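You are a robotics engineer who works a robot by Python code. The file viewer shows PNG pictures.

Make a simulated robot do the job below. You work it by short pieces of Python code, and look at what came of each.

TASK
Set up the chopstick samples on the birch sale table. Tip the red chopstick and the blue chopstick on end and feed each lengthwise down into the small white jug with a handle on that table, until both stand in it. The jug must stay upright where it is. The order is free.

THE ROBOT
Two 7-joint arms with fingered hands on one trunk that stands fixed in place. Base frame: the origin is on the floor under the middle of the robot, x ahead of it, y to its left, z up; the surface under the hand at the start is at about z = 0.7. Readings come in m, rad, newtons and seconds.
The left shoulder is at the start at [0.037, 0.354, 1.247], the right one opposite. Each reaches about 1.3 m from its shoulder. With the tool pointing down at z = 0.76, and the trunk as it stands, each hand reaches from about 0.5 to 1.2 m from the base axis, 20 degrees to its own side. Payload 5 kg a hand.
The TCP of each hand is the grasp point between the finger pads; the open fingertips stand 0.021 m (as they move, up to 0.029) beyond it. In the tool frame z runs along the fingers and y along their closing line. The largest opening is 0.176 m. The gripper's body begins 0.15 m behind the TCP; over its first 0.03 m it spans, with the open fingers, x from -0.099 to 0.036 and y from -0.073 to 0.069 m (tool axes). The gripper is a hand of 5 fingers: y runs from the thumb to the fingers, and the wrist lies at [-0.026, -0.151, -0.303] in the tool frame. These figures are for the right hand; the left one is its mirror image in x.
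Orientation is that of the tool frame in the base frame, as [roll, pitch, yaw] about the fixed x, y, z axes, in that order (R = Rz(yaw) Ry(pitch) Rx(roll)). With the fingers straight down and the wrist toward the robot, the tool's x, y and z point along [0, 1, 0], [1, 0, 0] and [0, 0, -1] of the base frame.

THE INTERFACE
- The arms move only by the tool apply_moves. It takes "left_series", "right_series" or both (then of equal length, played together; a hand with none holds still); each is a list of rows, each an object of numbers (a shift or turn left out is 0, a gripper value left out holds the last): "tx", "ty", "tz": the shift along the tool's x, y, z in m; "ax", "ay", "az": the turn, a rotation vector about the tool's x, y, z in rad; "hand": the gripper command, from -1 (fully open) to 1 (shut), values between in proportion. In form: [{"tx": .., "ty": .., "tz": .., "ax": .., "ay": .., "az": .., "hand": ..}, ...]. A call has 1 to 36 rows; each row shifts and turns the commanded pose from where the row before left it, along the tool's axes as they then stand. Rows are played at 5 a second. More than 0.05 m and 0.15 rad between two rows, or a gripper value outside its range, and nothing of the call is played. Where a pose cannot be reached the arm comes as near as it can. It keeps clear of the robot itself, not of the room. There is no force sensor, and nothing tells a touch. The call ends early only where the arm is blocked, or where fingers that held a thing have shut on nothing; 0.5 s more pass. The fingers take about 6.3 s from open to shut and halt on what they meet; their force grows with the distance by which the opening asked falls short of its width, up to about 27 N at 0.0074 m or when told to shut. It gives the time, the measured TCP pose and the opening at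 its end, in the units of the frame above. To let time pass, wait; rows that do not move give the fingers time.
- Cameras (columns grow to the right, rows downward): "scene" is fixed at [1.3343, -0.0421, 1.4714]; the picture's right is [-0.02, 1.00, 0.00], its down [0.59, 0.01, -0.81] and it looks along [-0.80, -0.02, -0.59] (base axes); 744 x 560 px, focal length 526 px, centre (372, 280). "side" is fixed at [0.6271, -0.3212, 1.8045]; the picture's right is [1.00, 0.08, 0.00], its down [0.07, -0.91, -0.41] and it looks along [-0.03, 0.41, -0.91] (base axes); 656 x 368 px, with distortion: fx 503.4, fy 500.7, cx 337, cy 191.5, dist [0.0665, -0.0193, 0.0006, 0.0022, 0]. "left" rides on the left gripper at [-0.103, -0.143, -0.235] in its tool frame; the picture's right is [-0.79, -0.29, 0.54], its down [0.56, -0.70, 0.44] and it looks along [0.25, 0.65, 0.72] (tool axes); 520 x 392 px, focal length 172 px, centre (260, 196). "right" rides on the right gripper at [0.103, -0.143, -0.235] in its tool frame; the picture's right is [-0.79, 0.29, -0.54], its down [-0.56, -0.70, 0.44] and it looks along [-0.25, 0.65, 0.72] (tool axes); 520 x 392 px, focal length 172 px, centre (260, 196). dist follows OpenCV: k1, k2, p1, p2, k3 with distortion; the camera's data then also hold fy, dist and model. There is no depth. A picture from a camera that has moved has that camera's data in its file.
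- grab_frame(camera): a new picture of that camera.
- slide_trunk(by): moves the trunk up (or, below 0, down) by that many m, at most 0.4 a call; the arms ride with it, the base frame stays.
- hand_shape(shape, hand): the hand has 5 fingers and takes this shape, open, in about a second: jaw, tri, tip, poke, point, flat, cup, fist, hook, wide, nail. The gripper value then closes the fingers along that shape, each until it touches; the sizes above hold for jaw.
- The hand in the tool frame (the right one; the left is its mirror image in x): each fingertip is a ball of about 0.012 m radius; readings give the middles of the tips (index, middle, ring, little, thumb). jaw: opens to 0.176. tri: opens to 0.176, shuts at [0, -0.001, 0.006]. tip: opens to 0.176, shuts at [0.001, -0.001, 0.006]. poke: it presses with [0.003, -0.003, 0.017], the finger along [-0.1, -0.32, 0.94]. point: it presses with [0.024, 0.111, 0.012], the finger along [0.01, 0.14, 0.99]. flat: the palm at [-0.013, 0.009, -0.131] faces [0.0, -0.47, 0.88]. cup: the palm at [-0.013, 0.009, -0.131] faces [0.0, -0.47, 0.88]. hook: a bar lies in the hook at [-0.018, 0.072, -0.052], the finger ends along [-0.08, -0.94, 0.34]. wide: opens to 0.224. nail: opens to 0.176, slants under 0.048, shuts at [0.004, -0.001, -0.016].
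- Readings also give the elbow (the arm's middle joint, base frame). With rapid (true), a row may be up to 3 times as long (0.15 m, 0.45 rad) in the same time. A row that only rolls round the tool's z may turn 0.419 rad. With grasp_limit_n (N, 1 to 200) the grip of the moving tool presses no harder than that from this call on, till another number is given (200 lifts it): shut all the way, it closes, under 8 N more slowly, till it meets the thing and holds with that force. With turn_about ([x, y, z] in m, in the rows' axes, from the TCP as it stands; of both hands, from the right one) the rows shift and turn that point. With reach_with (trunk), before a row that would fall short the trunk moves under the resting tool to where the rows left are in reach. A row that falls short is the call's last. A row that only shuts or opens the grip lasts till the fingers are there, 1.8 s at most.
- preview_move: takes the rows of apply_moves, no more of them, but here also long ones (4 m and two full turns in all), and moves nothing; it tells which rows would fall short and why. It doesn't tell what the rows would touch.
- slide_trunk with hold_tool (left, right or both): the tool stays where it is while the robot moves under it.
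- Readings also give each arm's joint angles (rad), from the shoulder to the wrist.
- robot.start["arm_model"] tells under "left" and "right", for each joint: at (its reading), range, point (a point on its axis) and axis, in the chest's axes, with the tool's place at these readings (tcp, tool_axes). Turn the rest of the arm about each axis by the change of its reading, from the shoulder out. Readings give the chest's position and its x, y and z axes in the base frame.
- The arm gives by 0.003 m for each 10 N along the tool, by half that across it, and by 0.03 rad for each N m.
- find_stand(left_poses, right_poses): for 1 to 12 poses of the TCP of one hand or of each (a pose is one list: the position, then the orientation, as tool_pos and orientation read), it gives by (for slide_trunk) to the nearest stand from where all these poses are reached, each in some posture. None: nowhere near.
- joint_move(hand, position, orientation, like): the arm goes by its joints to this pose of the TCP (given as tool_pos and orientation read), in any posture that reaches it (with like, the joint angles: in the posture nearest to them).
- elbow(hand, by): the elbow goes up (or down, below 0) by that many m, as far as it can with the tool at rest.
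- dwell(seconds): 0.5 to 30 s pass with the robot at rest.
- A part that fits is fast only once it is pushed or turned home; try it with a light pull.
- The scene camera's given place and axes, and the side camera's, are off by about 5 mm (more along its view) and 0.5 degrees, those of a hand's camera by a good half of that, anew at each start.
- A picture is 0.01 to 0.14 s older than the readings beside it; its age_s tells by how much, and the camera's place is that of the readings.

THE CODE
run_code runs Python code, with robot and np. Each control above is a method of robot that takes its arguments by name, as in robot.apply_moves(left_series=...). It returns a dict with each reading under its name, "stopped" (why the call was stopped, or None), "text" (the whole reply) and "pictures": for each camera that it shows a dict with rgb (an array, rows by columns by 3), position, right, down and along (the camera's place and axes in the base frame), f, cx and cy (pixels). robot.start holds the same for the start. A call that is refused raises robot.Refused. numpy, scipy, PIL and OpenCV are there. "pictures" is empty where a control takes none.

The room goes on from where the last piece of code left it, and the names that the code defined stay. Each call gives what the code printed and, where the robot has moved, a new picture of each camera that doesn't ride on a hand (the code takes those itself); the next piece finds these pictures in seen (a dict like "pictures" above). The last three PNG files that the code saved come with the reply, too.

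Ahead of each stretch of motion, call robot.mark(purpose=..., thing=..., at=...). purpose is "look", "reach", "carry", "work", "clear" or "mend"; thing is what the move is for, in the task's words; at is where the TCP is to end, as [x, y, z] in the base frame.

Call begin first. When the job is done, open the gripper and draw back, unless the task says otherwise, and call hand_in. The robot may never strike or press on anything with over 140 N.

Request:
begin()

```text
The code runs in /workdir/runs/start0.
time_s: 0.0
left_tool_pos: [0.8425, 0.3291, 0.9683]
left_orientation: [-3.139, 0.0, 1.572]
left_finger_gap: 0.1755
left_shape: jaw
left_fingertips: [[-0.0113, 0.1001, 0.006], [0.0199, 0.0992, 0.0071], [0.0482, 0.1012, -0.0004], [0.0745, 0.0978, -0.0329], [-0.0004, -0.1015, 0.0044]]
left_joint angles: [0.841, 0.25, -0.213, 1.85, 0.281, -1.901, 0.283]
left_elbow: [0.4009, 0.472, 0.9248]
right_tool_pos: [0.7888, -0.4501, 1.0119]
right_orientation: [-3.14, 0.002, 1.571]
right_finger_gap: 0.1755
right_shape: jaw
right_fingertips: [[0.0109, 0.0998, 0.0058], [-0.0186, 0.1004, 0.0065], [-0.0481, 0.1008, -0.0003], [-0.0756, 0.0982, -0.0323], [-0.0002, -0.1008, 0.0042]]
right_joint angles: [0.951, 0.82, -0.457, 1.95, 0.84, -1.71, 0.586]
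right_elbow: [0.3306, -0.7101, 1.0475]
trunk travel left (down, up): [-0.406, 0.395]
chest position: [0.0349, -0.0007, 1.2485]
chest axes: [[0.9967, 0.0, -0.0814], [0.0, 1.0, 0.0], [0.0814, 0.0, 0.9967]]
at 0 s; pictures: scene, side
```

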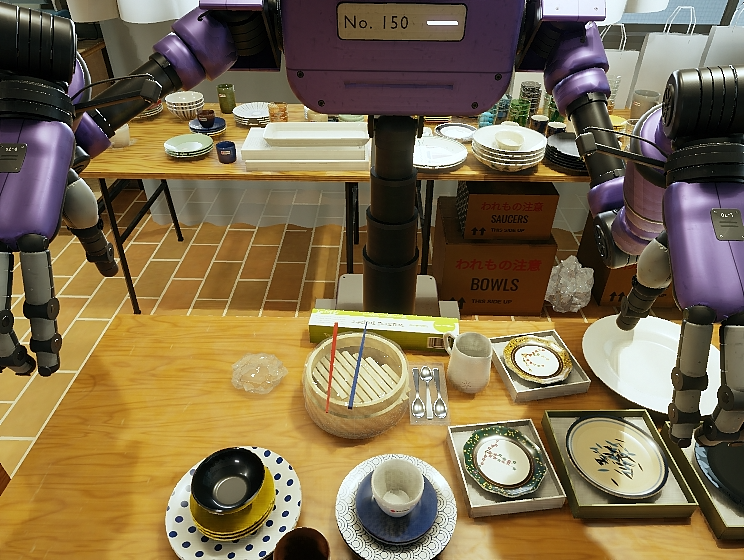

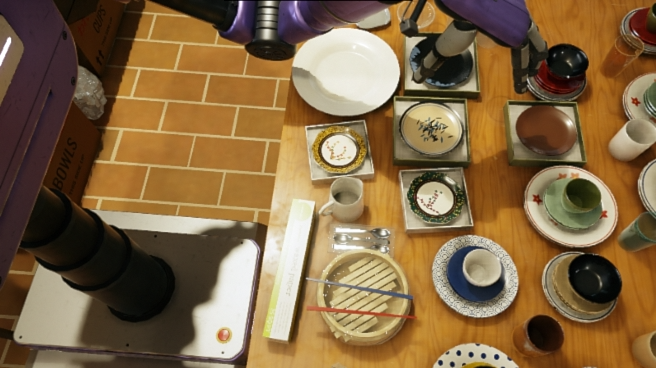

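```python
from PIL import Image
import cv2
print(robot.start.keys())
P=robot.start['pictures']
for k,p in P.items(): print(k,{a:b for a,b in p.items() if a!='rgb'})
def crop(img,x0,y0,x1,y1,s,name):
    Image.fromarray(img[y0:y1,x0:x1]).resize(((x1-x0)*s,(y1-y0)*s),Image.BICUBIC).save(name)
crop(P['scene']['rgb'],290,300,510,450,5,'a.png')
crop(P['side']['rgb'],280,160,440,360,5,'b.png')
print(robot.start['arm_model'])
```

```text
dict_keys(['stopped', 'text', 'time_s', 'left_tool_pos', 'left_orientation', 'left_finger_gap', 'left_shape', 'left_fingertips', 'left_joint angles', 'left_elbow', 'right_tool_pos', 'right_orientation', 'right_finger_gap', 'right_shape', 'right_fingertips', 'right_joint angles', 'right_elbow', 'trunk travel left (down, up)', 'chest position', 'chest axes', 'pictures', 'arm_model'])
scene {'position': array([ 1.3343, -0.0421,  1.4714]), 'right': array([-0.02  ,  0.9998,  0.    ]), 'down': array([ 0.5931,  0.0119, -0.805 ]), 'along': array([-0.8049, -0.0161, -0.5932]), 'f': 525.8, 'cx': 372.0, 'cy': 280.0, 'age_s': 0.073}
right {'position': array([ 0.6477, -0.3464,  1.2472]), 'right': array([ 0.2881, -0.7897,  0.5416]), 'down': array([-0.7025, -0.5587, -0.4409]), 'along': array([ 0.6507, -0.2535, -0.7158]), 'f': 172.4, 'cx': 260.0, 'cy': 196.0, 'age_s': 0.043}
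left {'position': array([0.7007, 0.2243, 1.2038]), 'right': array([-0.2876, -0.7905, -0.5408]), 'down': array([-0.7025,  0.5579, -0.4419]), 'along': array([ 0.651 ,  0.2528, -0.7157]), 'f': 172.4, 'cx': 260.0, 'cy': 196.0, 'age_s': 0.041}
side {'position': array([ 0.6271, -0.3212,  1.8045]), 'right': array([0.9968, 0.0801, 0.    ]), 'down': array([ 0.073 , -0.9079, -0.4128]), 'along': array([-0.0331,  0.4115, -0.9108]), 'f': 503.4, 'cx': 337.0, 'cy': 191.5, 'fy': 500.7, 'dist': array([ 0.0665, -0.0193,  0.0006,  0.0022,  0.    ]), 'model': 'radial', 'age_s': 0.05}
{'left': {'at': [0.84142, 0.24906, -0.21223, 1.85005, 0.2817, -1.90101, 0.28274], 'range': [[-1.15192, 2.96706], [-0.40143, 2.56563], [-2.56563, 2.56563], [0.03491, 2.51327], [-2.86234, 2.86234], [-2.00713, 2.00713], [-3.00197, 3.00197]], 'point': [[0.002, 0.2684, -0.0006], [0.002, 0.3541, -0.0006], [0.1115, 0.391, -0.0957], [0.3923, 0.4697, -0.2919], [0.4917, 0.4374, -0.1815], [0.6333, 0.3546, 0.0854], [0.6704, 0.3546, 0.0448]], 'axis': [[0.0, -1.0, 0.0], [0.6556, 0.0, 0.7551], [-0.7318, -0.2465, 0.6354], [0.0439, -0.9474, -0.3171], [-0.452, 0.2642, -0.852], [-0.2056, -0.9603, -0.1887], [-0.6745, -0.0007, 0.7383]], 'slides': [False, False, False, False, False, False, False], 'tcp': [0.8119, 0.3286, -0.2017], 'tool_axes': [[-0.0005, 1.0, 0.0005], [0.9955, 0.0004, 0.0944], [0.0944, 0.0006, -0.9955]]}, 'right': {'at': [0.95033, 0.82013, -0.45693, 1.94936, 0.83985, -1.71095, 0.58678], 'range': [[-1.15192, 2.96706], [-0.40143, 2.56563], [-2.56563, 2.56563], [0.03491, 2.51327], [-2.86234, 2.86234], [-2.00713, 2.00713], [-3.00197, 3.00197]], 'point': [[0.002, -0.2684, -0.0006], [0.002, -0.3541, -0.0006], [0.0859, -0.4637, -0.0588], [0.3104, -0.7081, -0.1741], [0.4159, -0.6479, -0.0828], [0.577, -0.4757, 0.1235], [0.6141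, -0.4757, 0.0829]], 'axis': [[0.0, -1.0, 0.0], [-0.5695, 0.0, -0.822], [0.5606, -0.7313, -0.3885], [-0.2882, -0.6121, 0.7364], [0.5142, 0.5498, 0.6583], [0.409, -0.8318, 0.3753], [0.6747, -0.0012, -0.7381]], 'slides': [False, False, False, False, False, False, False], 'tcp': [0.7557, -0.4499, -0.1636], 'tool_axes': [[-0.0005, 1.0, -0.0021], [0.9955, 0.0006, 0.0947], [0.0947, -0.002, -0.9955]]}}
at 0 s; pictures: a.png, b.png
```

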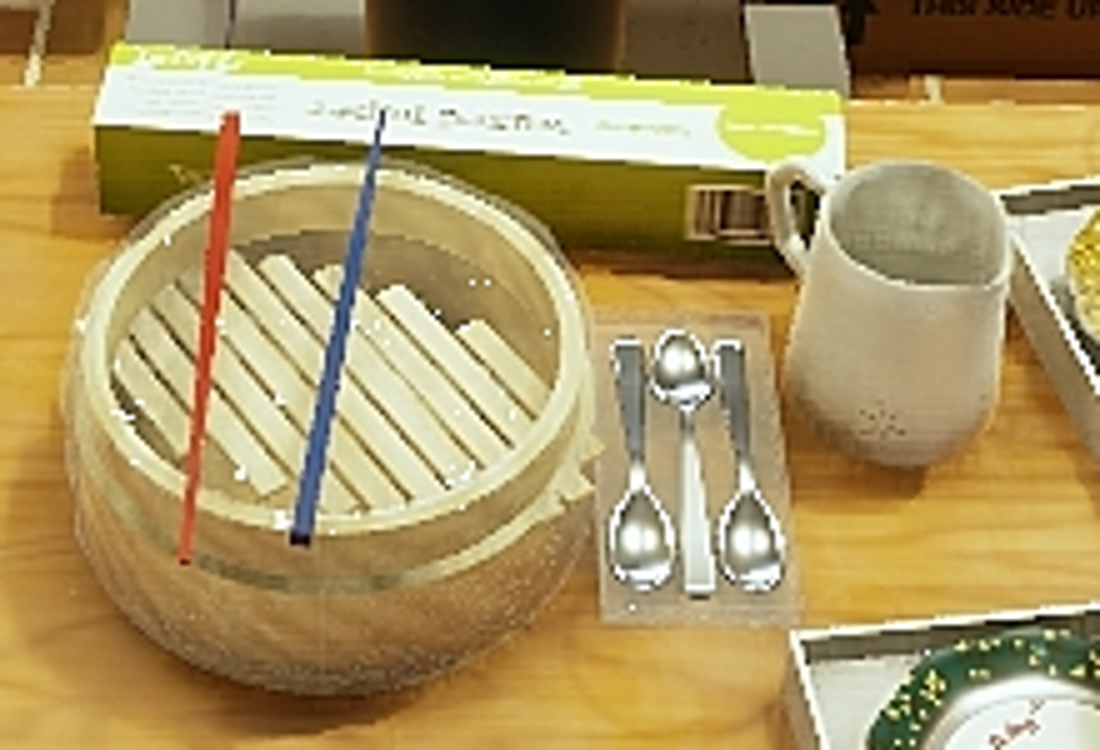

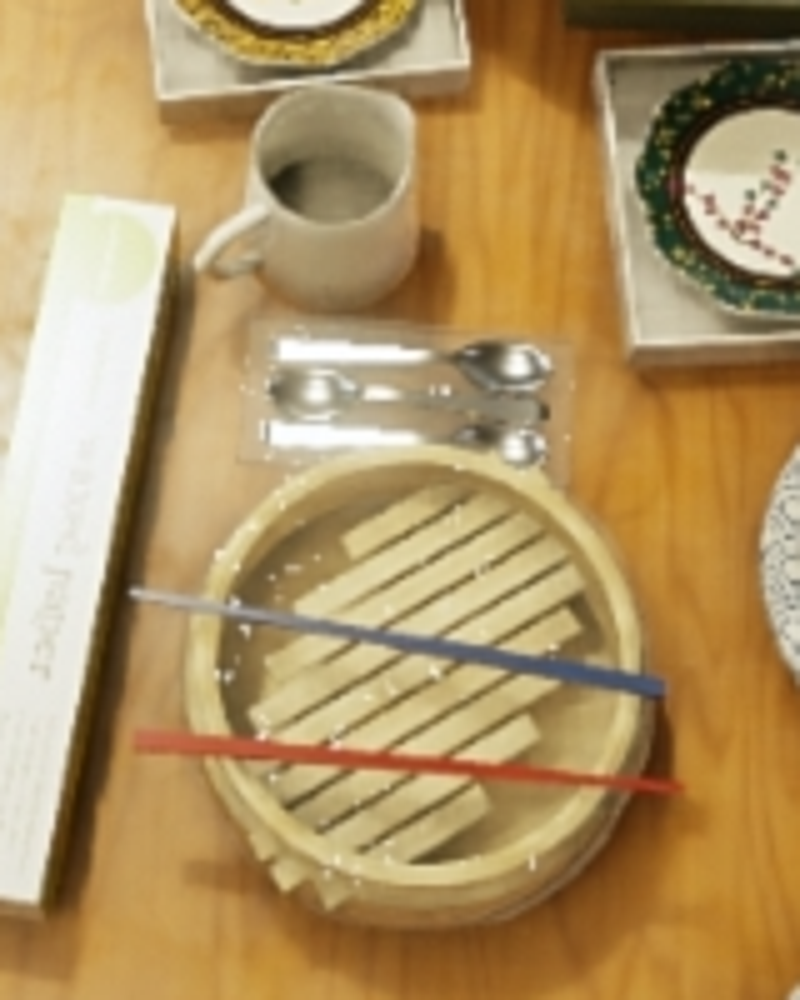

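```python
def ray(p,u,v):
    if 'dist' in p:
        K=np.array([[p['f'],0,p['cx']],[0,p['fy'],p['cy']],[0,0,1]])
        x,y=cv2.undistortPoints(np.array([[[u,v]]],float),K,np.array(p['dist']))[0,0]
    else:
        x=(u-p['cx'])/p['f'];y=(v-p['cy'])/p['f']
    d=np.array(p['along'])+x*np.array(p['right'])+y*np.array(p['down'])
    return np.array(p['position']),d/np.linalg.norm(d)
def proj(p,X):
    X=np.atleast_2d(X)-p['position']
    c=np.stack([X@p['right'],X@p['down'],X@p['along']],1)
    K=np.array([[p['f'],0,p['cx']],[0,p.get('fy',p['f']),p['cy']],[0,0,1]])
    return cv2.projectPoints(c,np.zeros(3),np.zeros(3),K,np.array(p.get('dist',np.zeros(5)),float))[0][:,0]
def tri(rays):
    A=np.zeros((3,3));b=np.zeros(3)
    for o,d in rays:
        M=np.eye(3)-np.outer(d,d);A+=M;b+=M@o
    X=np.linalg.solve(A,b)
    return X,[np.linalg.norm(np.cross(X-o,d)) for o,d in rays]
def onz(p,u,v,z):
    o,d=ray(p,u,v);return o+d*(z-o[2])/d[2]
np.set_printoptions(precision=4,suppress=True)
sa=lambda u,v:(290+u/5,300+v/5)
sb=lambda u,v:(280+u/5,160+v/5)
pts={'red thick':((231,113),(135,741)),'red thin':((184,564),(683,788)),'blue thin':((383,110),(130,593)),'blue thick':((300,540),(665,688)),'jug':((916,224),(334,155)),'steam':((335,350),(418,665)),'spoonpack':((603,622),(568,500)),'box corner':((793,632),(632,350)),'spoonpack2':((800,622),(573,340)),'spoonpack3':((768,315),(252,320))}
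for k,(a,b) in pts.items():
  for off in (0,-0.5):
    print(k,*tri([ray(P['scene'],*(np.array(sa(*a))+off)),ray(P['side'],*(np.array(sb(*b))+off))]))
crop(P['right']['rgb'],0,0,520,392,2,'a.png')
crop(P['left']['rgb'],0,0,520,392,2,'b.png')
```

```text
red thick [ 0.5518 -0.1261  0.7904] [np.float64(0.0023047265926022385), np.float64(0.002304726592602221)]
red thick [ 0.551  -0.1262  0.7915] [np.float64(0.0031891746522914326), np.float64(0.0031891746522914725)]
red thin [ 0.7701 -0.1254  0.7848] [np.float64(0.0022965844553122744), np.float64(0.002296584455312234)]
red thin [ 0.7693 -0.1254  0.7855] [np.float64(0.003141533731169391), np.float64(0.003141533731169395)]
blue thin [ 0.5431 -0.0659  0.7859] [np.float64(0.0028968455750294974), np.float64(0.0028968455750295256)]
blue thin [ 0.5423 -0.0661  0.7869] [np.float64(0.003780634199141434), np.float64(0.003780634199141458)]
blue thick [ 0.7621 -0.0873  0.7883] [np.float64(0.0026269447256224853), np.float64(0.0026269447256225113)]
blue thick [ 0.7612 -0.0874  0.7889] [np.float64(0.003471520146434134), np.float64(0.0034715201464342515)]
jug [0.6124 0.1351 0.7937] [np.float64(0.0031232916058702783), np.float64(0.0031232916058702375)]
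jug [0.6113 0.1349 0.7945] [np.float64(0.00395101847018846), np.float64(0.003951018470188309)]
steam [ 0.6627 -0.0816  0.7736] [np.float64(0.0012763405747330426), np.float64(0.0012763405747331074)]
steam [ 0.6619 -0.0817  0.7744] [np.float64(0.0021512084597678483), np.float64(0.002151208459767758)]
spoonpack [0.728  0.0155 0.7045] [np.float64(0.0006283046279615261), np.float64(0.000628304627961545)]
spoonpack [0.727  0.0155 0.7051] [np.float64(0.0015365431310502262), np.float64(0.0015365431310501408)]
box corner [0.752  0.0793 0.7316] [np.float64(0.0011710789501074125), np.float64(0.001171078950107384)]
box corner [0.751  0.0793 0.7321] [np.float64(0.0020450306816946593), np.float64(0.002045030681694754)]
spoonpack2 [0.728  0.0883 0.7081] [np.float64(0.0035304132027515166), np.float64(0.0035304132027514563)]
spoonpack2 [0.727  0.0883 0.7087] [np.float64(0.004425810261685833), np.float64(0.0044258102616858246)]
spoonpack3 [0.579  0.0879 0.7101] [np.float64(0.001171402846732593), np.float64(0.001171402846732579)]
spoonpack3 [0.578  0.0878 0.711 ] [np.float64(0.002085287696721216), np.float64(0.0020852876967212396)]
at 0 s; pictures: a.png, b.png
```

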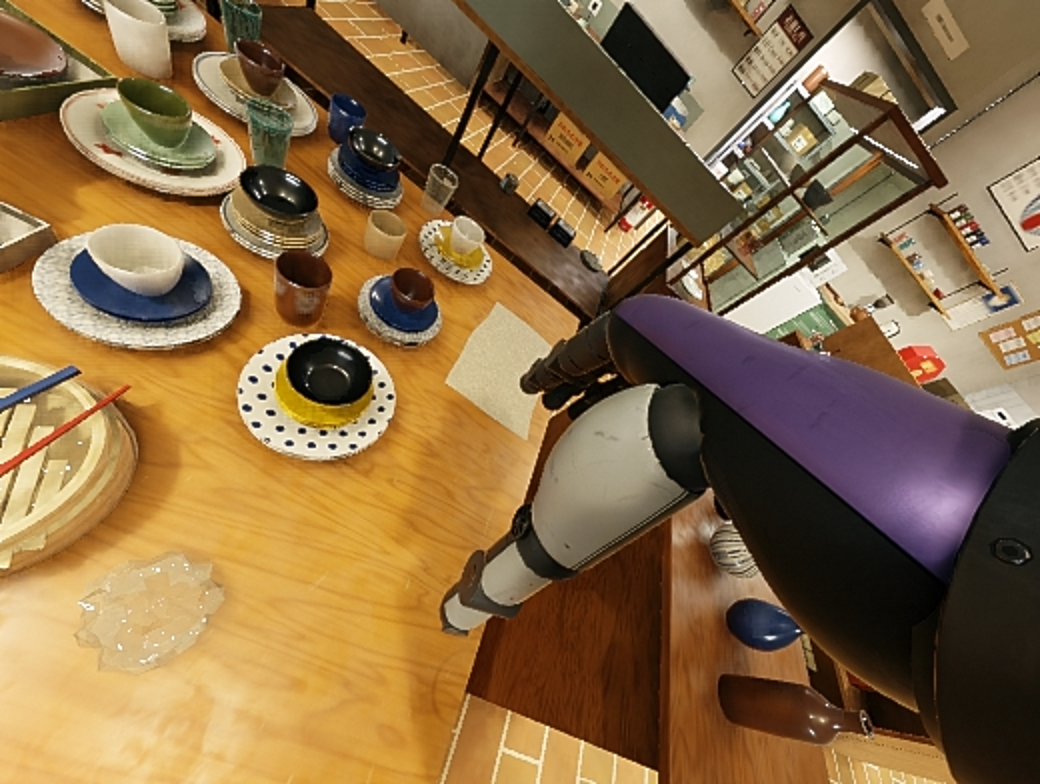

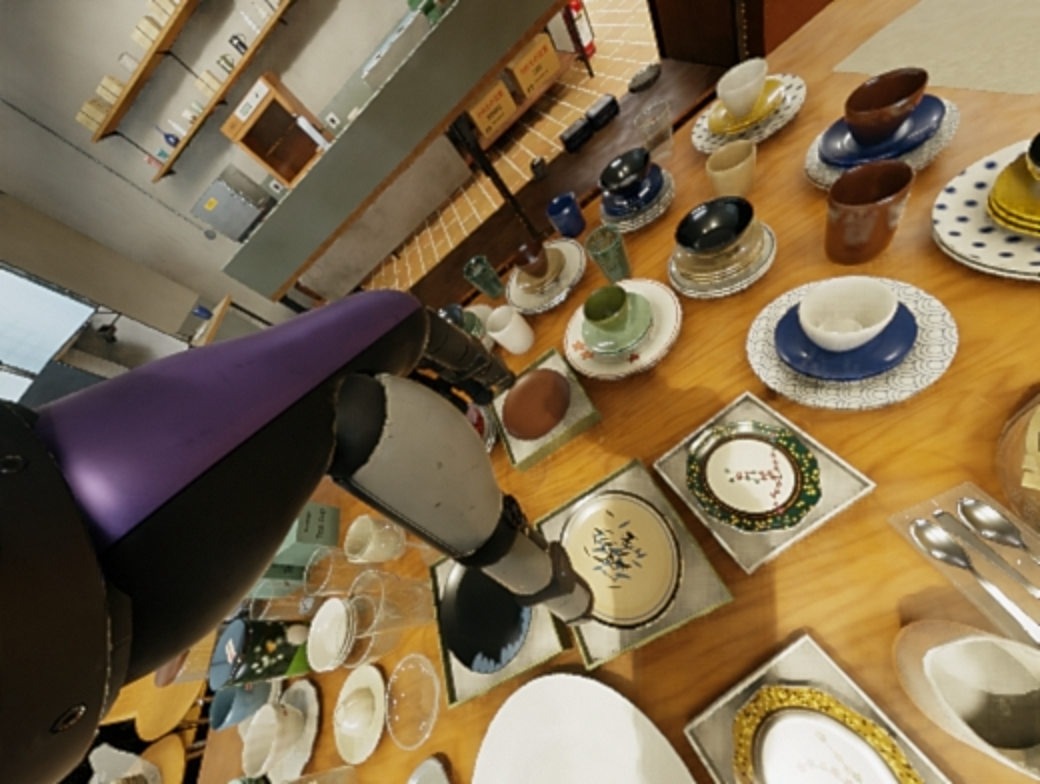

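```python
def avg(cam,n=4):
    ims=[robot.grab_frame(camera=cam)['pictures'][cam] for i in range(n)]
    p=dict(ims[-1]);p['rgb']=np.mean([i['rgb'] for i in ims],0).round().astype(np.uint8);return p
crop(P['scene']['rgb'],298,315,418,445,8,'a.png')
crop(P['side']['rgb'],300,240,425,352,8,'b.png')
crop(P['right']['rgb'],0,170,100,295,8,'c.png')
```

```text
at 0 s; pictures: a.png, b.png, c.png
```

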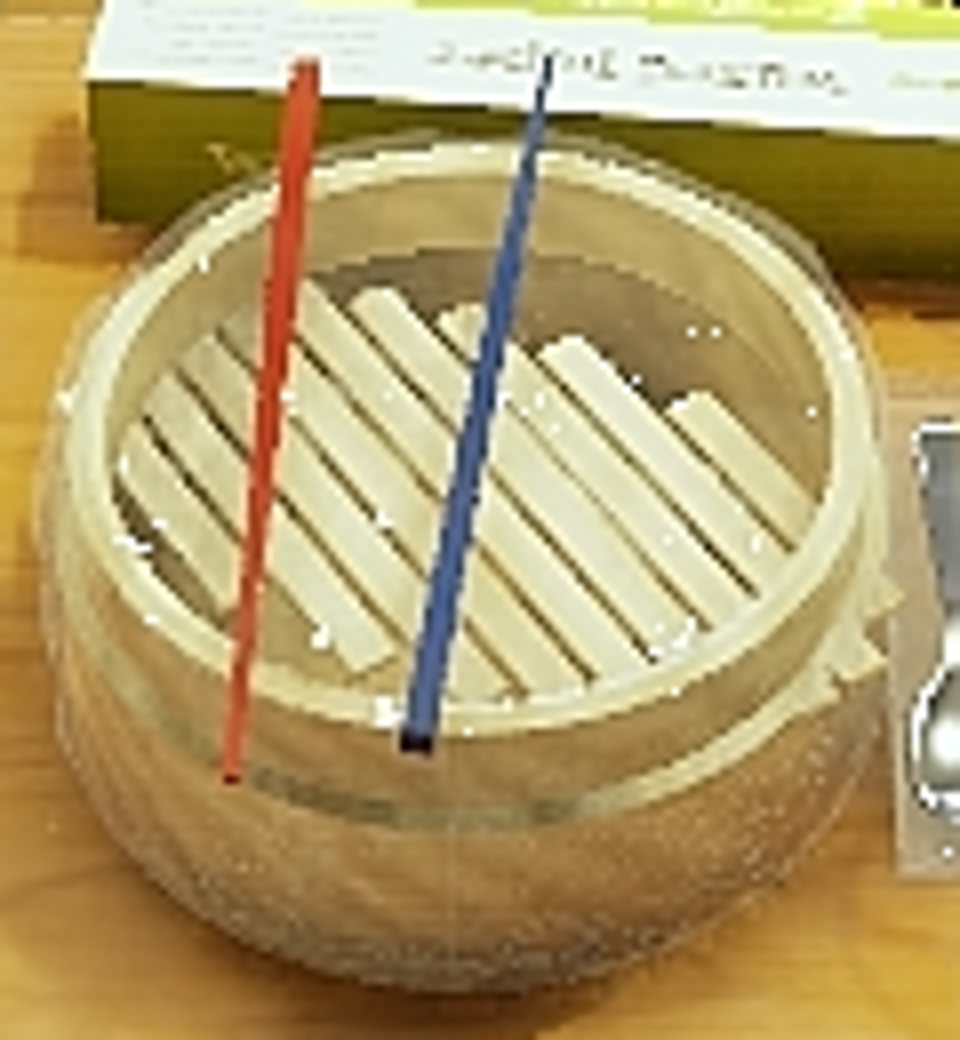

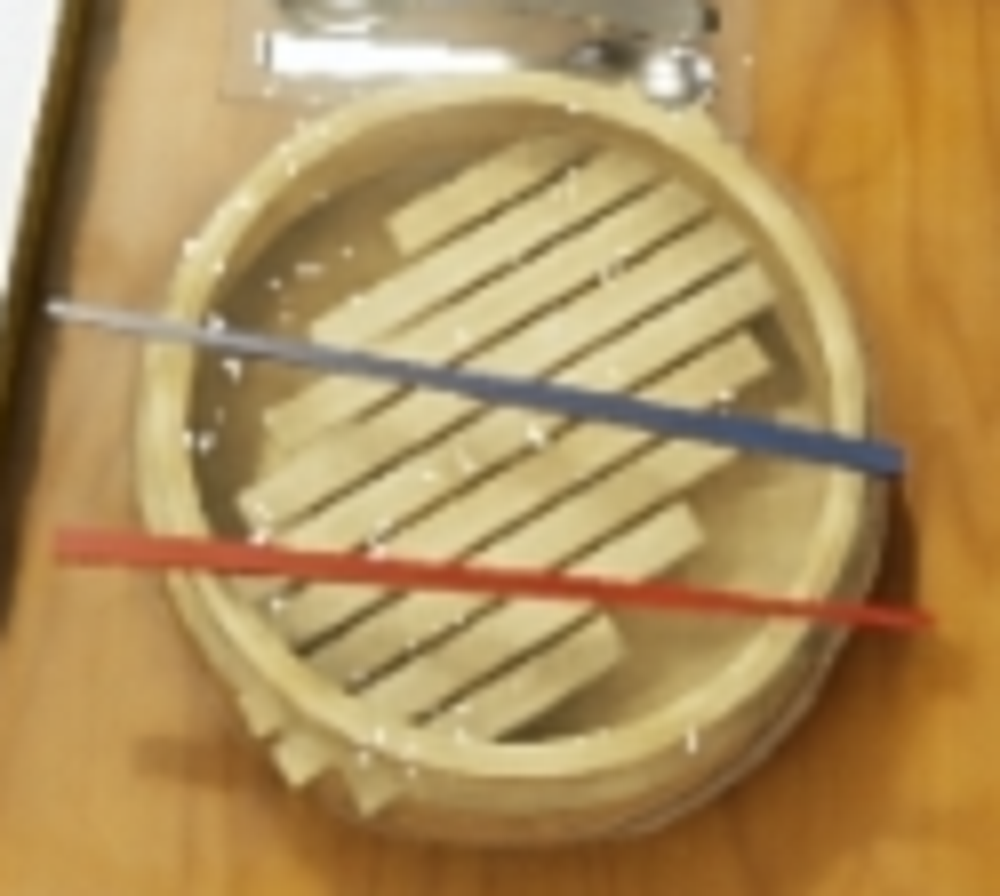

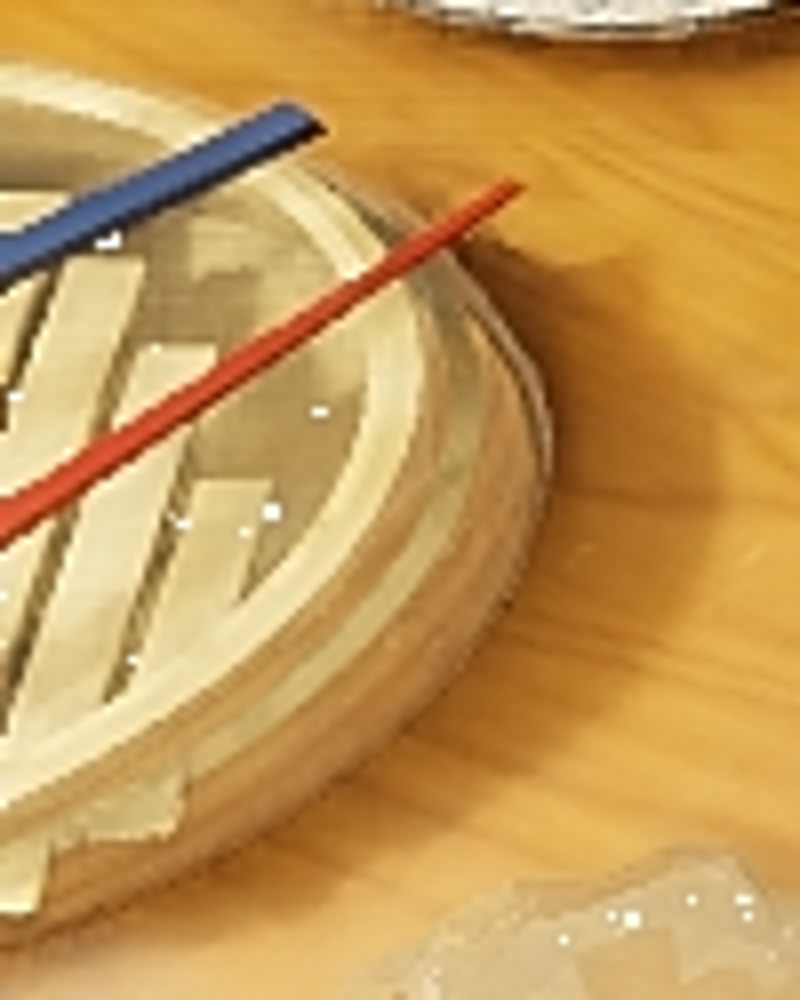

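```python
from scipy.optimize import least_squares
from scipy.spatial.transform import Rotation as Rot, Slerp
A=lambda u,v:(298+u/8,315+v/8)
B=lambda u,v:(300+u/8,240+v/8)
C=lambda u,v:(0+u/8,170+v/8)
obs={'rT':{'scene':A(305,60),'side':B(55,546)},'rt':{'scene':A(231,778),'side':B(932,620),'right':C(516,186)},
'bt':{'scene':A(549,56),'side':B(50,309)},'bT':{'scene':A(417,743),'side':B(906,462),'right':C(305,116)},
'sl1':{'scene':A(352,673),'side':B(702,535),'right':C(217,347)},'sl2':{'scene':A(222,612),'side':B(625,657),'right':C(272,480)}}
rim={'scene':[A(*q) for q in [(90,430),(120,330),(205,245),(380,170),(480,160),(640,180),(770,255),(845,370),(850,470),(800,580),(690,665),(560,712),(470,720),(320,700),(180,625),(110,530)]],
'side':[B(*q) for q in [(168,430),(205,275),(320,150),(440,97),(540,88),(690,135),(800,250),(848,390),(835,530),(760,665),(640,742),(520,760),(400,735),(280,660),(210,575)]],
'right':[C(*q) for q in [(20,85),(130,115),(300,205),(392,330),(390,420),(340,520),(250,630),(130,725),(20,780)]]}
def adj(p,v):
    q=dict(p);R=Rot.from_rotvec(v[3:6]).as_matrix()
    q['position']=p['position']+v[:3]
    for k in('right','down','along'):q[k]=R@p[k]
    return q
cams=['scene','side','right'];names=list(obs)
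X0=np.array([tri([ray(P[c],*uv) for c,uv in obs[n].items()])[0] for n in names])
def res(x):
    Q={c:adj(P[c],x[6*i:6*i+6]) for i,c in enumerate(cams)};r=[]
    for i,c in enumerate(cams):
        s=0.55 if c=='right' else 1
        r+=list(x[6*i:6*i+3]/(0.004*s))+list(x[6*i+3:6*i+6]/(0.006*s))
    X=x[22:].reshape(-1,3)
    for n,Xn in zip(names,X):
        for c,uv in obs[n].items(): r+=list((proj(Q[c],Xn)[0]-uv)/0.4)
    cx,cy,cz,R=x[18:22]
    for c in rim:
        for uv in rim[c]:
            q=onz(Q[c],*uv,cz);r.append((np.hypot(q[0]-cx,q[1]-cy)-R)/0.001)
    return np.array(r)
s=least_squares(res,np.r_[np.zeros(18),0.662,-0.082,0.777,0.083,X0.ravel()])
print(s.cost,s.x[:18].reshape(3,6),s.x[18:22]);print(dict(zip(names,s.x[22:].reshape(-1,3))))
crop(P['scene']['rgb'],430,320,510,405,10,'a.png')
crop(P['side']['rgb'],310,165,380,235,12,'b.png')
crop(P['left']['rgb'],430,290,520,392,8,'c.png')
```

```text
20.94343513639103 [[-0.0036  0.0032 -0.0001  0.0015  0.001  -0.0026]
 [-0.0011 -0.      0.002   0.0011  0.002   0.0015]
 [ 0.0014 -0.001  -0.0006 -0.002  -0.0009 -0.0019]] [ 0.659  -0.0768  0.7808  0.0866]
{'rT': array([ 0.5473, -0.1224,  0.79  ]), 'rt': array([ 0.7663, -0.1218,  0.786 ]), 'bt': array([ 0.5393, -0.0619,  0.7857]), 'bT': array([ 0.7584, -0.0836,  0.7885]), 'sl1': array([ 0.7121, -0.1003,  0.7566]), 'sl2': array([ 0.6933, -0.131 ,  0.7546])}
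at 0 s; pictures: a.png, b.png, c.png
```

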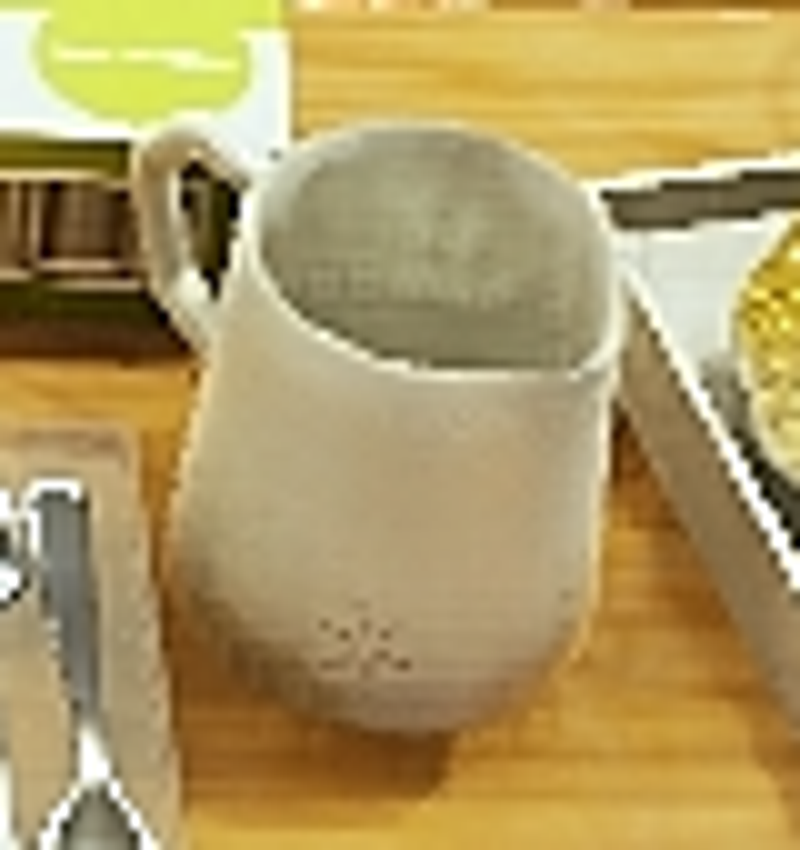

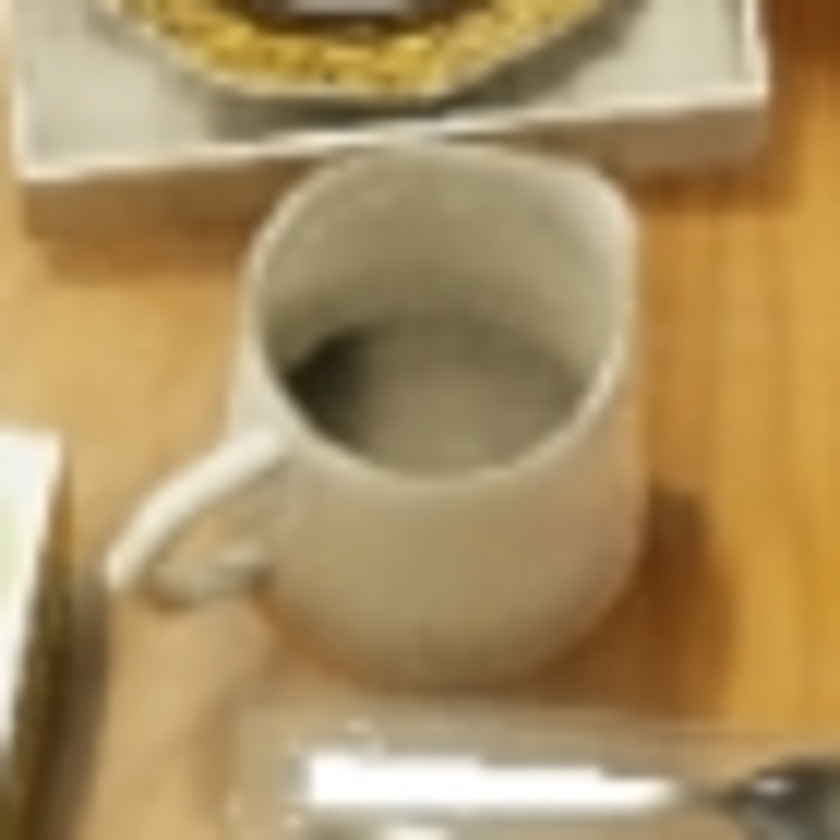

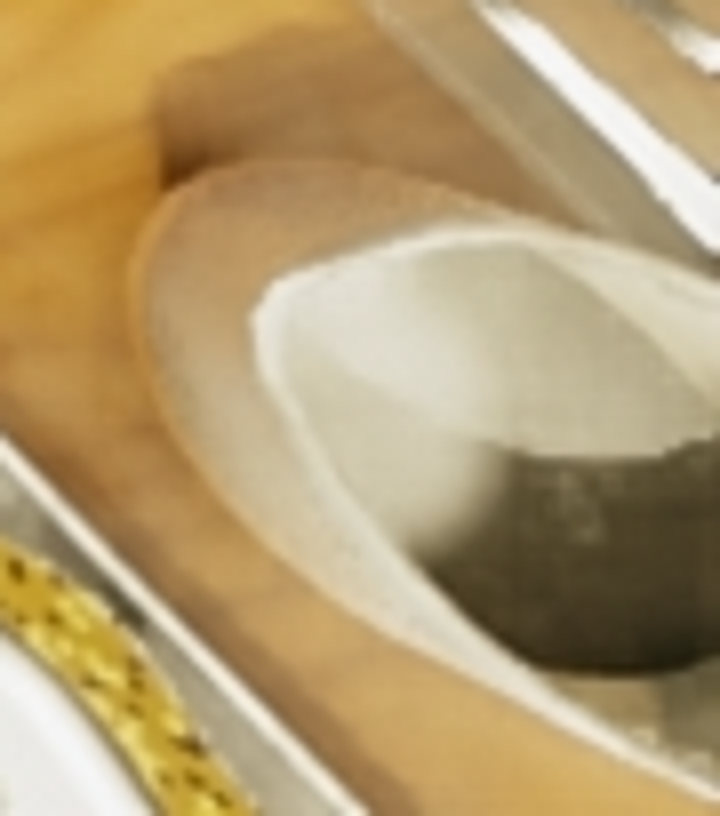

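```python
cal={c:s.x[6*i:6*i+6] for i,c in enumerate(cams)}
Q={c:adj(P[c],cal[c]) for c in cams}
E=dict(zip(names,s.x[22:].reshape(-1,3)))
A=lambda u,v:(430+u/10,320+v/10);B=lambda u,v:(310+u/12,165+v/12)
jr={'scene':[A(*q) for q in [(250,230),(280,165),(350,128),(420,120),(510,138),(590,195),(620,270),(400,368),(320,335),(270,285)]],
'side':[B(*q) for q in [(255,300),(275,225),(330,165),(400,142),(620,350),(575,425),(500,470),(430,480),(340,455),(280,390)]]}
def rj(x):
    return [np.hypot(*(onz(Q[c],*uv,x[2])[:2]-x[:2]))-x[3] for c in jr for uv in jr[c]]
sj=least_squares(rj,[0.61,0.135,0.795,0.034]);print('jug',sj.x,np.std(sj.fun))
def pose(r,h='right'):
    return np.array(r[h+'_tool_pos']),Rot.from_euler('xyz',r[h+'_orientation'])
def rows_from(p0,R0,poses,hands=None):
    rows=[]
    for i,(p,R) in enumerate(poses):
        t=R0.inv().apply(p-p0);a=(R0.inv()*R).as_rotvec()
        d=dict(tx=float(t[0]),ty=float(t[1]),tz=float(t[2]),ax=float(a[0]),ay=float(a[1]),az=float(a[2]))
        if hands is not None and hands[i] is not None:d['hand']=float(hands[i])
        rows.append(d);p0,R0=p,R
    return rows
def Rpick(d,a):
    d=np.array([d[0],d[1],0.]);d/=np.linalg.norm(d);Z=np.array([0,0,1.]);a=np.radians(a)
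    x=-np.cos(a)*d-np.sin(a)*Z;z=np.sin(a)*d-np.cos(a)*Z
    return Rot.from_matrix(np.c_[x,np.cross(z,x),z])
def Rdrop(head,a):
    h=np.array([np.cos(np.radians(head)),np.sin(np.radians(head)),0]);Z=np.array([0,0,1.]);a=np.radians(a)
    x=np.cos(a)*Z+np.sin(a)*h;z=np.cos(a)*h-np.sin(a)*Z
    return Rot.from_matrix(np.c_[x,np.cross(z,x),z])
p0,R0=pose(robot.start)
for a in (0,25):
  for head in (45,75,100,130,160):
    ps=[(np.array([0.6,-0.122,0.85]),Rpick([1,0],a)),(np.array([0.6,-0.122,0.78]),Rpick([1,0],a)),(np.array([0.6,-0.122,0.88]),Rpick([1,0],a)),(np.array([0.61,0.138,1.0]),Rdrop(head,a)),(np.array([0.61,0.138,0.88]),Rdrop(head,a))]
    r=robot.preview_move(right_series=rows_from(p0,R0,ps));print(a,head,r['text'])
```

```text
jug [0.6073 0.1407 0.7926 0.0344] 0.0011408858074611144
0 45 every row is in reach
right fingertips at the last pose, as now bent (base frame): [[0.684, 0.072, 0.891], [0.685, 0.072, 0.861], [0.681, 0.067, 0.832], [0.656, 0.046, 0.805], [0.54, 0.212, 0.88]]
0 75 every row is in reach
right fingertips at the last pose, as now bent (base frame): [[0.707, 0.118, 0.891], [0.708, 0.119, 0.861], [0.707, 0.112, 0.832], [0.696, 0.082, 0.805], [0.513, 0.168, 0.88]]
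0 100 every row is in reach
right fingertips at the last pose, as now bent (base frame): [[0.707, 0.161, 0.891], [0.706, 0.162, 0.861], [0.709, 0.156, 0.832], [0.711, 0.124, 0.805], [0.509, 0.124, 0.88]]
0 130 every row is in reach
right fingertips at the last pose, as now bent (base frame): [[0.682, 0.207, 0.891], [0.681, 0.208, 0.861], [0.687, 0.203, 0.832], [0.705, 0.177, 0.805], [0.529, 0.076, 0.88]]
0 160 every row is in reach
right fingertips at the last pose, as now bent (base frame): [[0.638, 0.234, 0.891], [0.637, 0.234, 0.861], [0.644, 0.233, 0.832], [0.673, 0.219, 0.805], [0.571, 0.045, 0.88]]
25 45 every row is in reach
right fingertips at the last pose, as now bent (base frame): [[0.687, 0.075, 0.888], [0.679, 0.066, 0.86], [0.666, 0.052, 0.837], [0.636, 0.026, 0.826], [0.54, 0.212, 0.878]]
25 75 every row is in reach
right fingertips at the last pose, as now bent (base frame): [[0.708, 0.122, 0.888], [0.705, 0.111, 0.86], [0.702, 0.092, 0.837], [0.688, 0.054, 0.826], [0.513, 0.168, 0.878]]
25 100 every row is in reach
right fingertips at the last pose, as now bent (base frame): [[0.706, 0.165, 0.887], [0.708, 0.154, 0.86], [0.712, 0.136, 0.837], [0.716, 0.095, 0.826], [0.509, 0.124, 0.878]]
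25 130 every row is in reach
right fingertips at the last pose, as now bent (base frame): [[0.679, 0.21, 0.887], [0.687, 0.201, 0.86], [0.7, 0.187, 0.837], [0.723, 0.155, 0.826], [0.53, 0.076, 0.878]]
25 160 every row is in reach
right fingertips at the last pose, as now bent (base frame): [[0.634, 0.235, 0.887], [0.645, 0.231, 0.86], [0.663, 0.226, 0.836], [0.7, 0.209, 0.826], [0.571, 0.044, 0.878]]
at 0 s; pictures: scene, side
```

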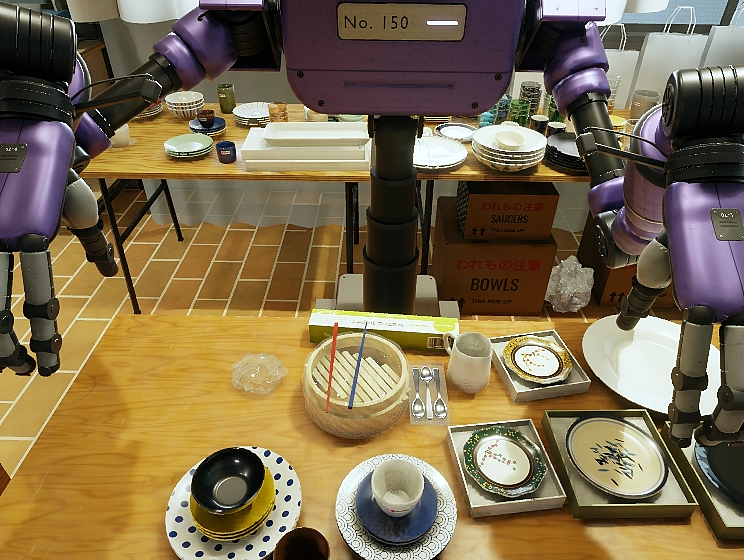

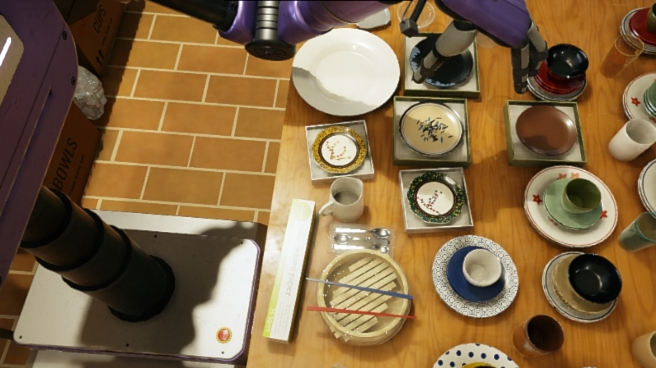

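```python
def pv(ps,r0=None):
    p0,R0=pose(r0 or last)
    r=robot.preview_move(right_series=rows_from(p0,R0,ps));return r
last=robot.start
flip=Rot.from_rotvec([0,0,np.pi])
for a in (0,15):
  for head in (45,75):
    ps=[(np.array([0.71,-0.122,0.85]),Rpick([-1,0],a)),(np.array([0.71,-0.122,0.78]),Rpick([-1,0],a)),(np.array([0.71,-0.122,0.88]),Rpick([-1,0],a)),(np.array([0.61,0.138,1.0]),Rdrop(head,a+10)),(np.array([0.61,0.138,0.88]),Rdrop(head,a+20))]
    r=pv(ps);print('opt1',a,head,r['text'].split('right fingertips')[0])
print(r.keys())
for head in (0,20,45,75):
    ps=[(np.array([0.71,-0.122,0.85]),Rpick([1,0],0)),(np.array([0.71,-0.122,0.78]),Rpick([1,0],0)),(np.array([0.71,-0.122,0.88]),Rpick([1,0],0)),(np.array([0.63,0.15,1.0]),Rdrop(head,10)*flip),(np.array([0.64,0.16,0.86]),Rdrop(head,25)*flip)]
    r=pv(ps);print('opt3',head,r['text'].split('right fingertips')[0])
robot.mark(purpose='reach',thing='red chopstick',at=[0.70,-0.122,0.78])
last=robot.hand_shape(shape='nail',hand='right');print(last['text'])
g=robot.grab_frame(camera='right')['pictures']['right'];crop(g['rgb'],0,0,520,392,2,'a.png')
```

```text
opt1 0 45 right hand would fall short: row 4, 5 (row 4: joint 6, 7 at its end (1 is at the shoulder); short by 0.249 m and 1.274 rad; another posture of the arm reaches the last pose; with reach_with the robot looks for a place from which the rows are in reach)

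opt1 0 75 every row is in reach

opt1 15 45 right hand would fall short: row 4 (row 4: joint 6, 7 at its end (1 is at the shoulder); short by 0.148 m and 0.768 rad; another posture of the arm reaches the last pose; with reach_with the robot looks for a place from which the rows are in reach)

opt1 15 75 every row is in reach

dict_keys(['stopped', 'text', 'every row is in reach', 'right fingertips at the last pose, as now bent (base frame)', 'pictures'])
opt3 0 every row is in reach

opt3 20 every row is in reach

opt3 45 every row is in reach

opt3 75 every row is in reach

time_s: 0.9
left_tool_pos: [0.8402, 0.3283, 0.9672]
left_orientation: [-3.139, 0.0, 1.572]
left_finger_gap: 0.1755
left_shape: jaw
left_fingertips: [[-0.0113, 0.1001, 0.006], [0.0199, 0.0992, 0.0071], [0.0482, 0.1012, -0.0004], [0.0745, 0.0978, -0.0329], [-0.0004, -0.1015, 0.0044]]
left_joint angles: [0.84, 0.25, -0.213, 1.852, 0.281, -1.901, 0.283]
left_elbow: [0.4022, 0.4694, 0.9227]
right_tool_pos: [0.7901, -0.4497, 1.0115]
right_orientation: [-3.14, 0.005, 1.567]
right_finger_gap: 0.1685
right_shape: nail
right_fingertips: [[0.0011, 0.0997, 0.0046], [-0.0157, -0.0065, -0.0749], [-0.0436, -0.0116, -0.093], [-0.0641, -0.0178, -0.0974], [-0.0002, -0.1008, 0.0042]]
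right_joint angles: [0.953, 0.82, -0.459, 1.95, 0.838, -1.714, 0.588]
right_elbow: [0.3317, -0.7079, 1.0504]
trunk travel left (down, up): [-0.406, 0.395]
chest position: [0.0346, -0.0007, 1.2486]
chest axes: [[0.9967, 0.0, -0.0813], [0.0, 1.0, 0.0], [0.0813, 0.0, 0.9967]]
at 1 s; pictures: scene, side, a.png
```

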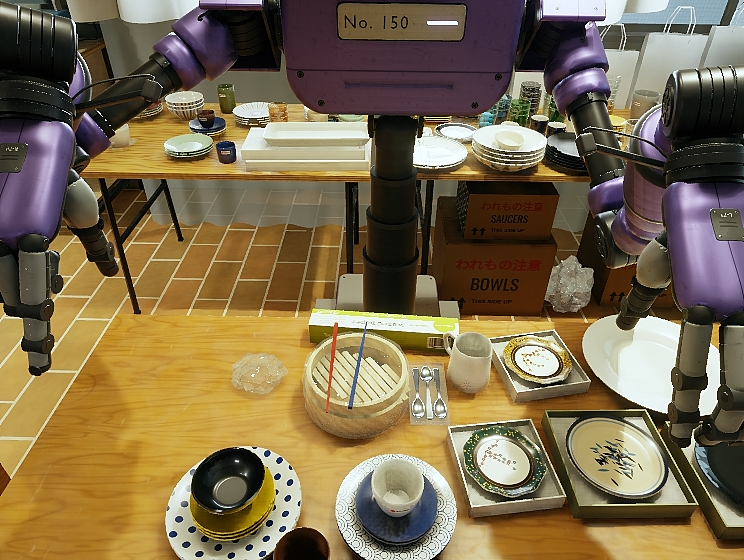

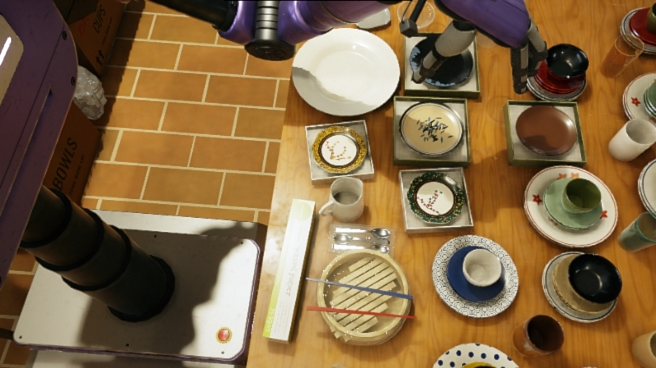

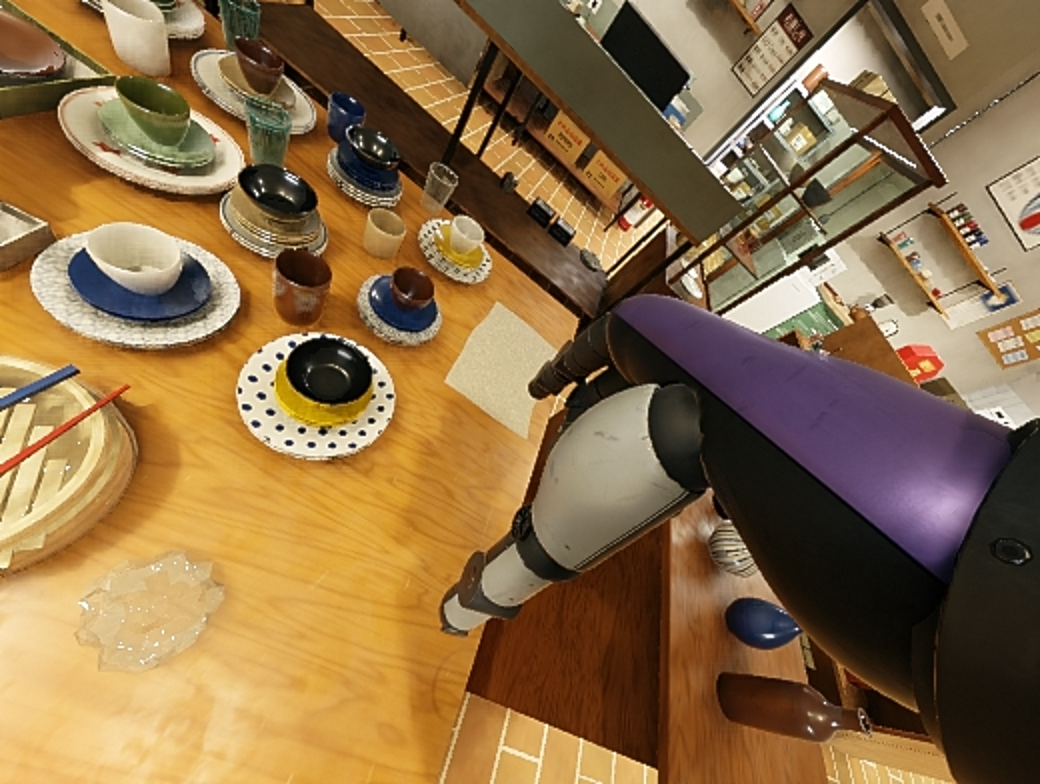

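```python
def ease(t): return t*t*(3-2*t)
def bez(cp,t):
    cp=[np.array(c,float) for c in cp]
    while len(cp)>1: cp=[(1-t)*a+t*b for a,b in zip(cp[:-1],cp[1:])]
    return cp[0]
def slerp(Ra,Rb,t): return Ra*Rot.from_rotvec((Ra.inv()*Rb).as_rotvec()*t)
def path(cp,Ra,Rb,n,r0=0,r1=1):
    return [(bez(cp,ease(i/n)),slerp(Ra,Rb,ease(np.clip((i/n-r0)/(r1-r0),0,1)))) for i in range(1,n+1)]
def show(r):
    print('stopped',r['stopped'])
    for k in r:
        if k.startswith('right') or k=='time_s':print(k,r[k])
def chk(rows):
    print('n',len(rows),'max step',max(np.linalg.norm([r['tx'],r['ty'],r['tz']]) for r in rows),max(np.linalg.norm([r['ax'],r['ay'],r['az']]) for r in rows))
p0,R0=pose(last)
Rr=Rpick(E['rt']-E['rT'],0)
hov=np.array([0.691,-0.121,0.815])
ps=path([p0,[0.70,-0.15,0.93],hov],R0,Rr,24,0,0.9)
rows=rows_from(p0,R0,ps,[0.76]*24);chk(rows)
print(robot.preview_move(right_series=rows)['text'])
robot.mark(purpose='reach',thing='red chopstick',at=[0.691,-0.121,0.78])
last=robot.apply_moves(right_series=rows);show(last)
def look():
    return {c:robot.grab_frame(camera=c)['pictures'][c] for c in('scene','side','right','left')}
V1=look();r1=last
crop(V1['right']['rgb'],0,0,520,392,2,'a.png')
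```

```text
n 24 max step 0.0284478155731145 0.1093616821142849
every row is in reach
right fingertips at the last pose, as now bent (base frame): [[0.686, -0.021, 0.812], [0.704, -0.127, 0.899], [0.731, -0.134, 0.914], [0.751, -0.136, 0.924], [0.689, -0.223, 0.813]]
stopped None
time_s 8.7
right_tool_pos [0.6891, -0.1226, 0.8172]
right_orientation [-3.141, -0.002, -3.137]
right_finger_gap 0.0207
right_shape nail
right_fingertips [[0.0046, 0.0228, -0.0147], [-0.0165, -0.0066, -0.0831], [-0.0424, -0.0131, -0.0962], [-0.0632, -0.0137, -0.1082], [0.0033, -0.0246, -0.0162]]
right_joint angles [0.894, 0.492, -0.75, 1.735, 1.354, -1.491, -0.679]
right_elbow [0.3838, -0.567, 0.9599]
right joints allow a turn about the tool's z of [1.92, -2.618]
at 9 s; pictures: scene, side, a.png
```

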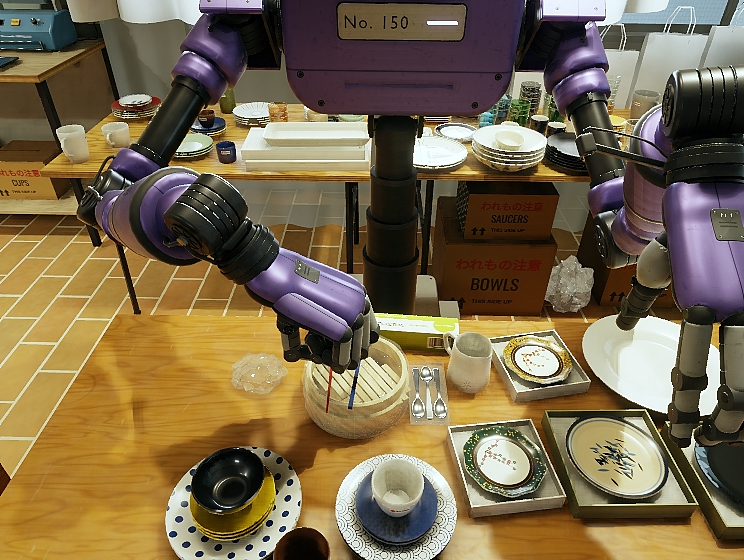

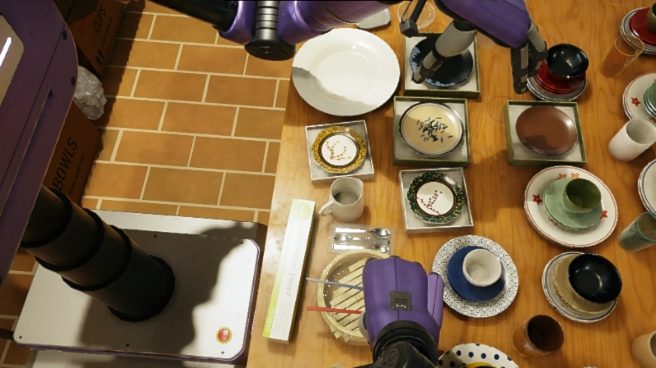

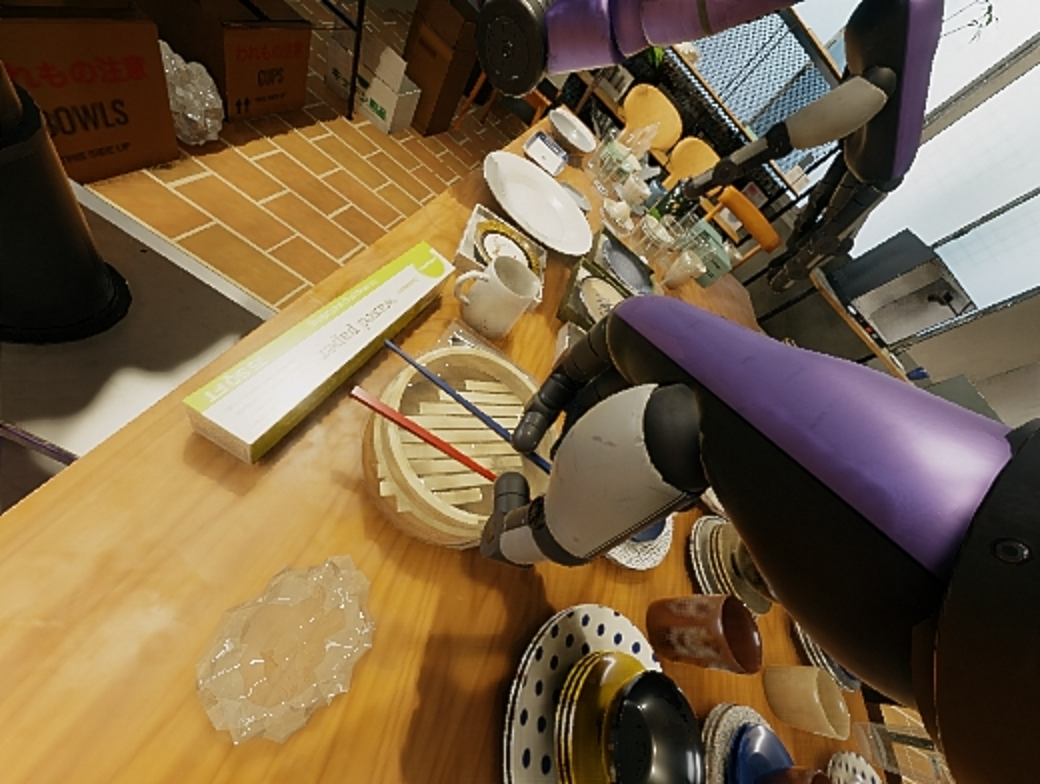

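```python
def tips(r):
    p,R=pose(r);return p+R.apply(np.array(r['right_fingertips']))
def ov(p,box,s,name,pts=(),balls=(),lines=()):
    x0,y0,x1,y1=box
    im=np.array(Image.fromarray(p['rgb'][y0:y1,x0:x1]).resize(((x1-x0)*s,(y1-y0)*s),Image.BICUBIC))
    f=lambda X:tuple(int(round(v)) for v in (proj(p,X)[0]-[x0,y0])*s)
    for X in pts: cv2.circle(im,f(X),3,(0,255,0),-1)
    for X in balls:
        d=(X-p['position'])@p['along'];cv2.circle(im,f(X),int(0.012/d*p['f']*s),(0,255,255),1)
    for a,b in lines: cv2.line(im,f(a),f(b),(255,0,255),1)
    Image.fromarray(im).save(name)
jug=sj.x
ring=lambda j:[np.array([j[0]+j[3]*np.cos(t),j[1]+j[3]*np.sin(t),j[2]]) for t in np.arange(12)*np.pi/6]
T=tips(last)
ov(V1['right'],(165,120,305,290),7,'a.png',list(E.values())+ring(jug),T[[0,4]])
ov(adj(V1['scene'],cal['scene']),(270,300,400,430),8,'b.png',list(E.values()),T)
print(T)
```

```text
[[ 0.6844 -0.0998  0.8319]
 [ 0.7058 -0.1291  0.9003]
 [ 0.7318 -0.1354  0.9133]
 [ 0.7526 -0.1359  0.9253]
 [ 0.6859 -0.1472  0.8334]]
at 9 s; pictures: a.png, b.png
```

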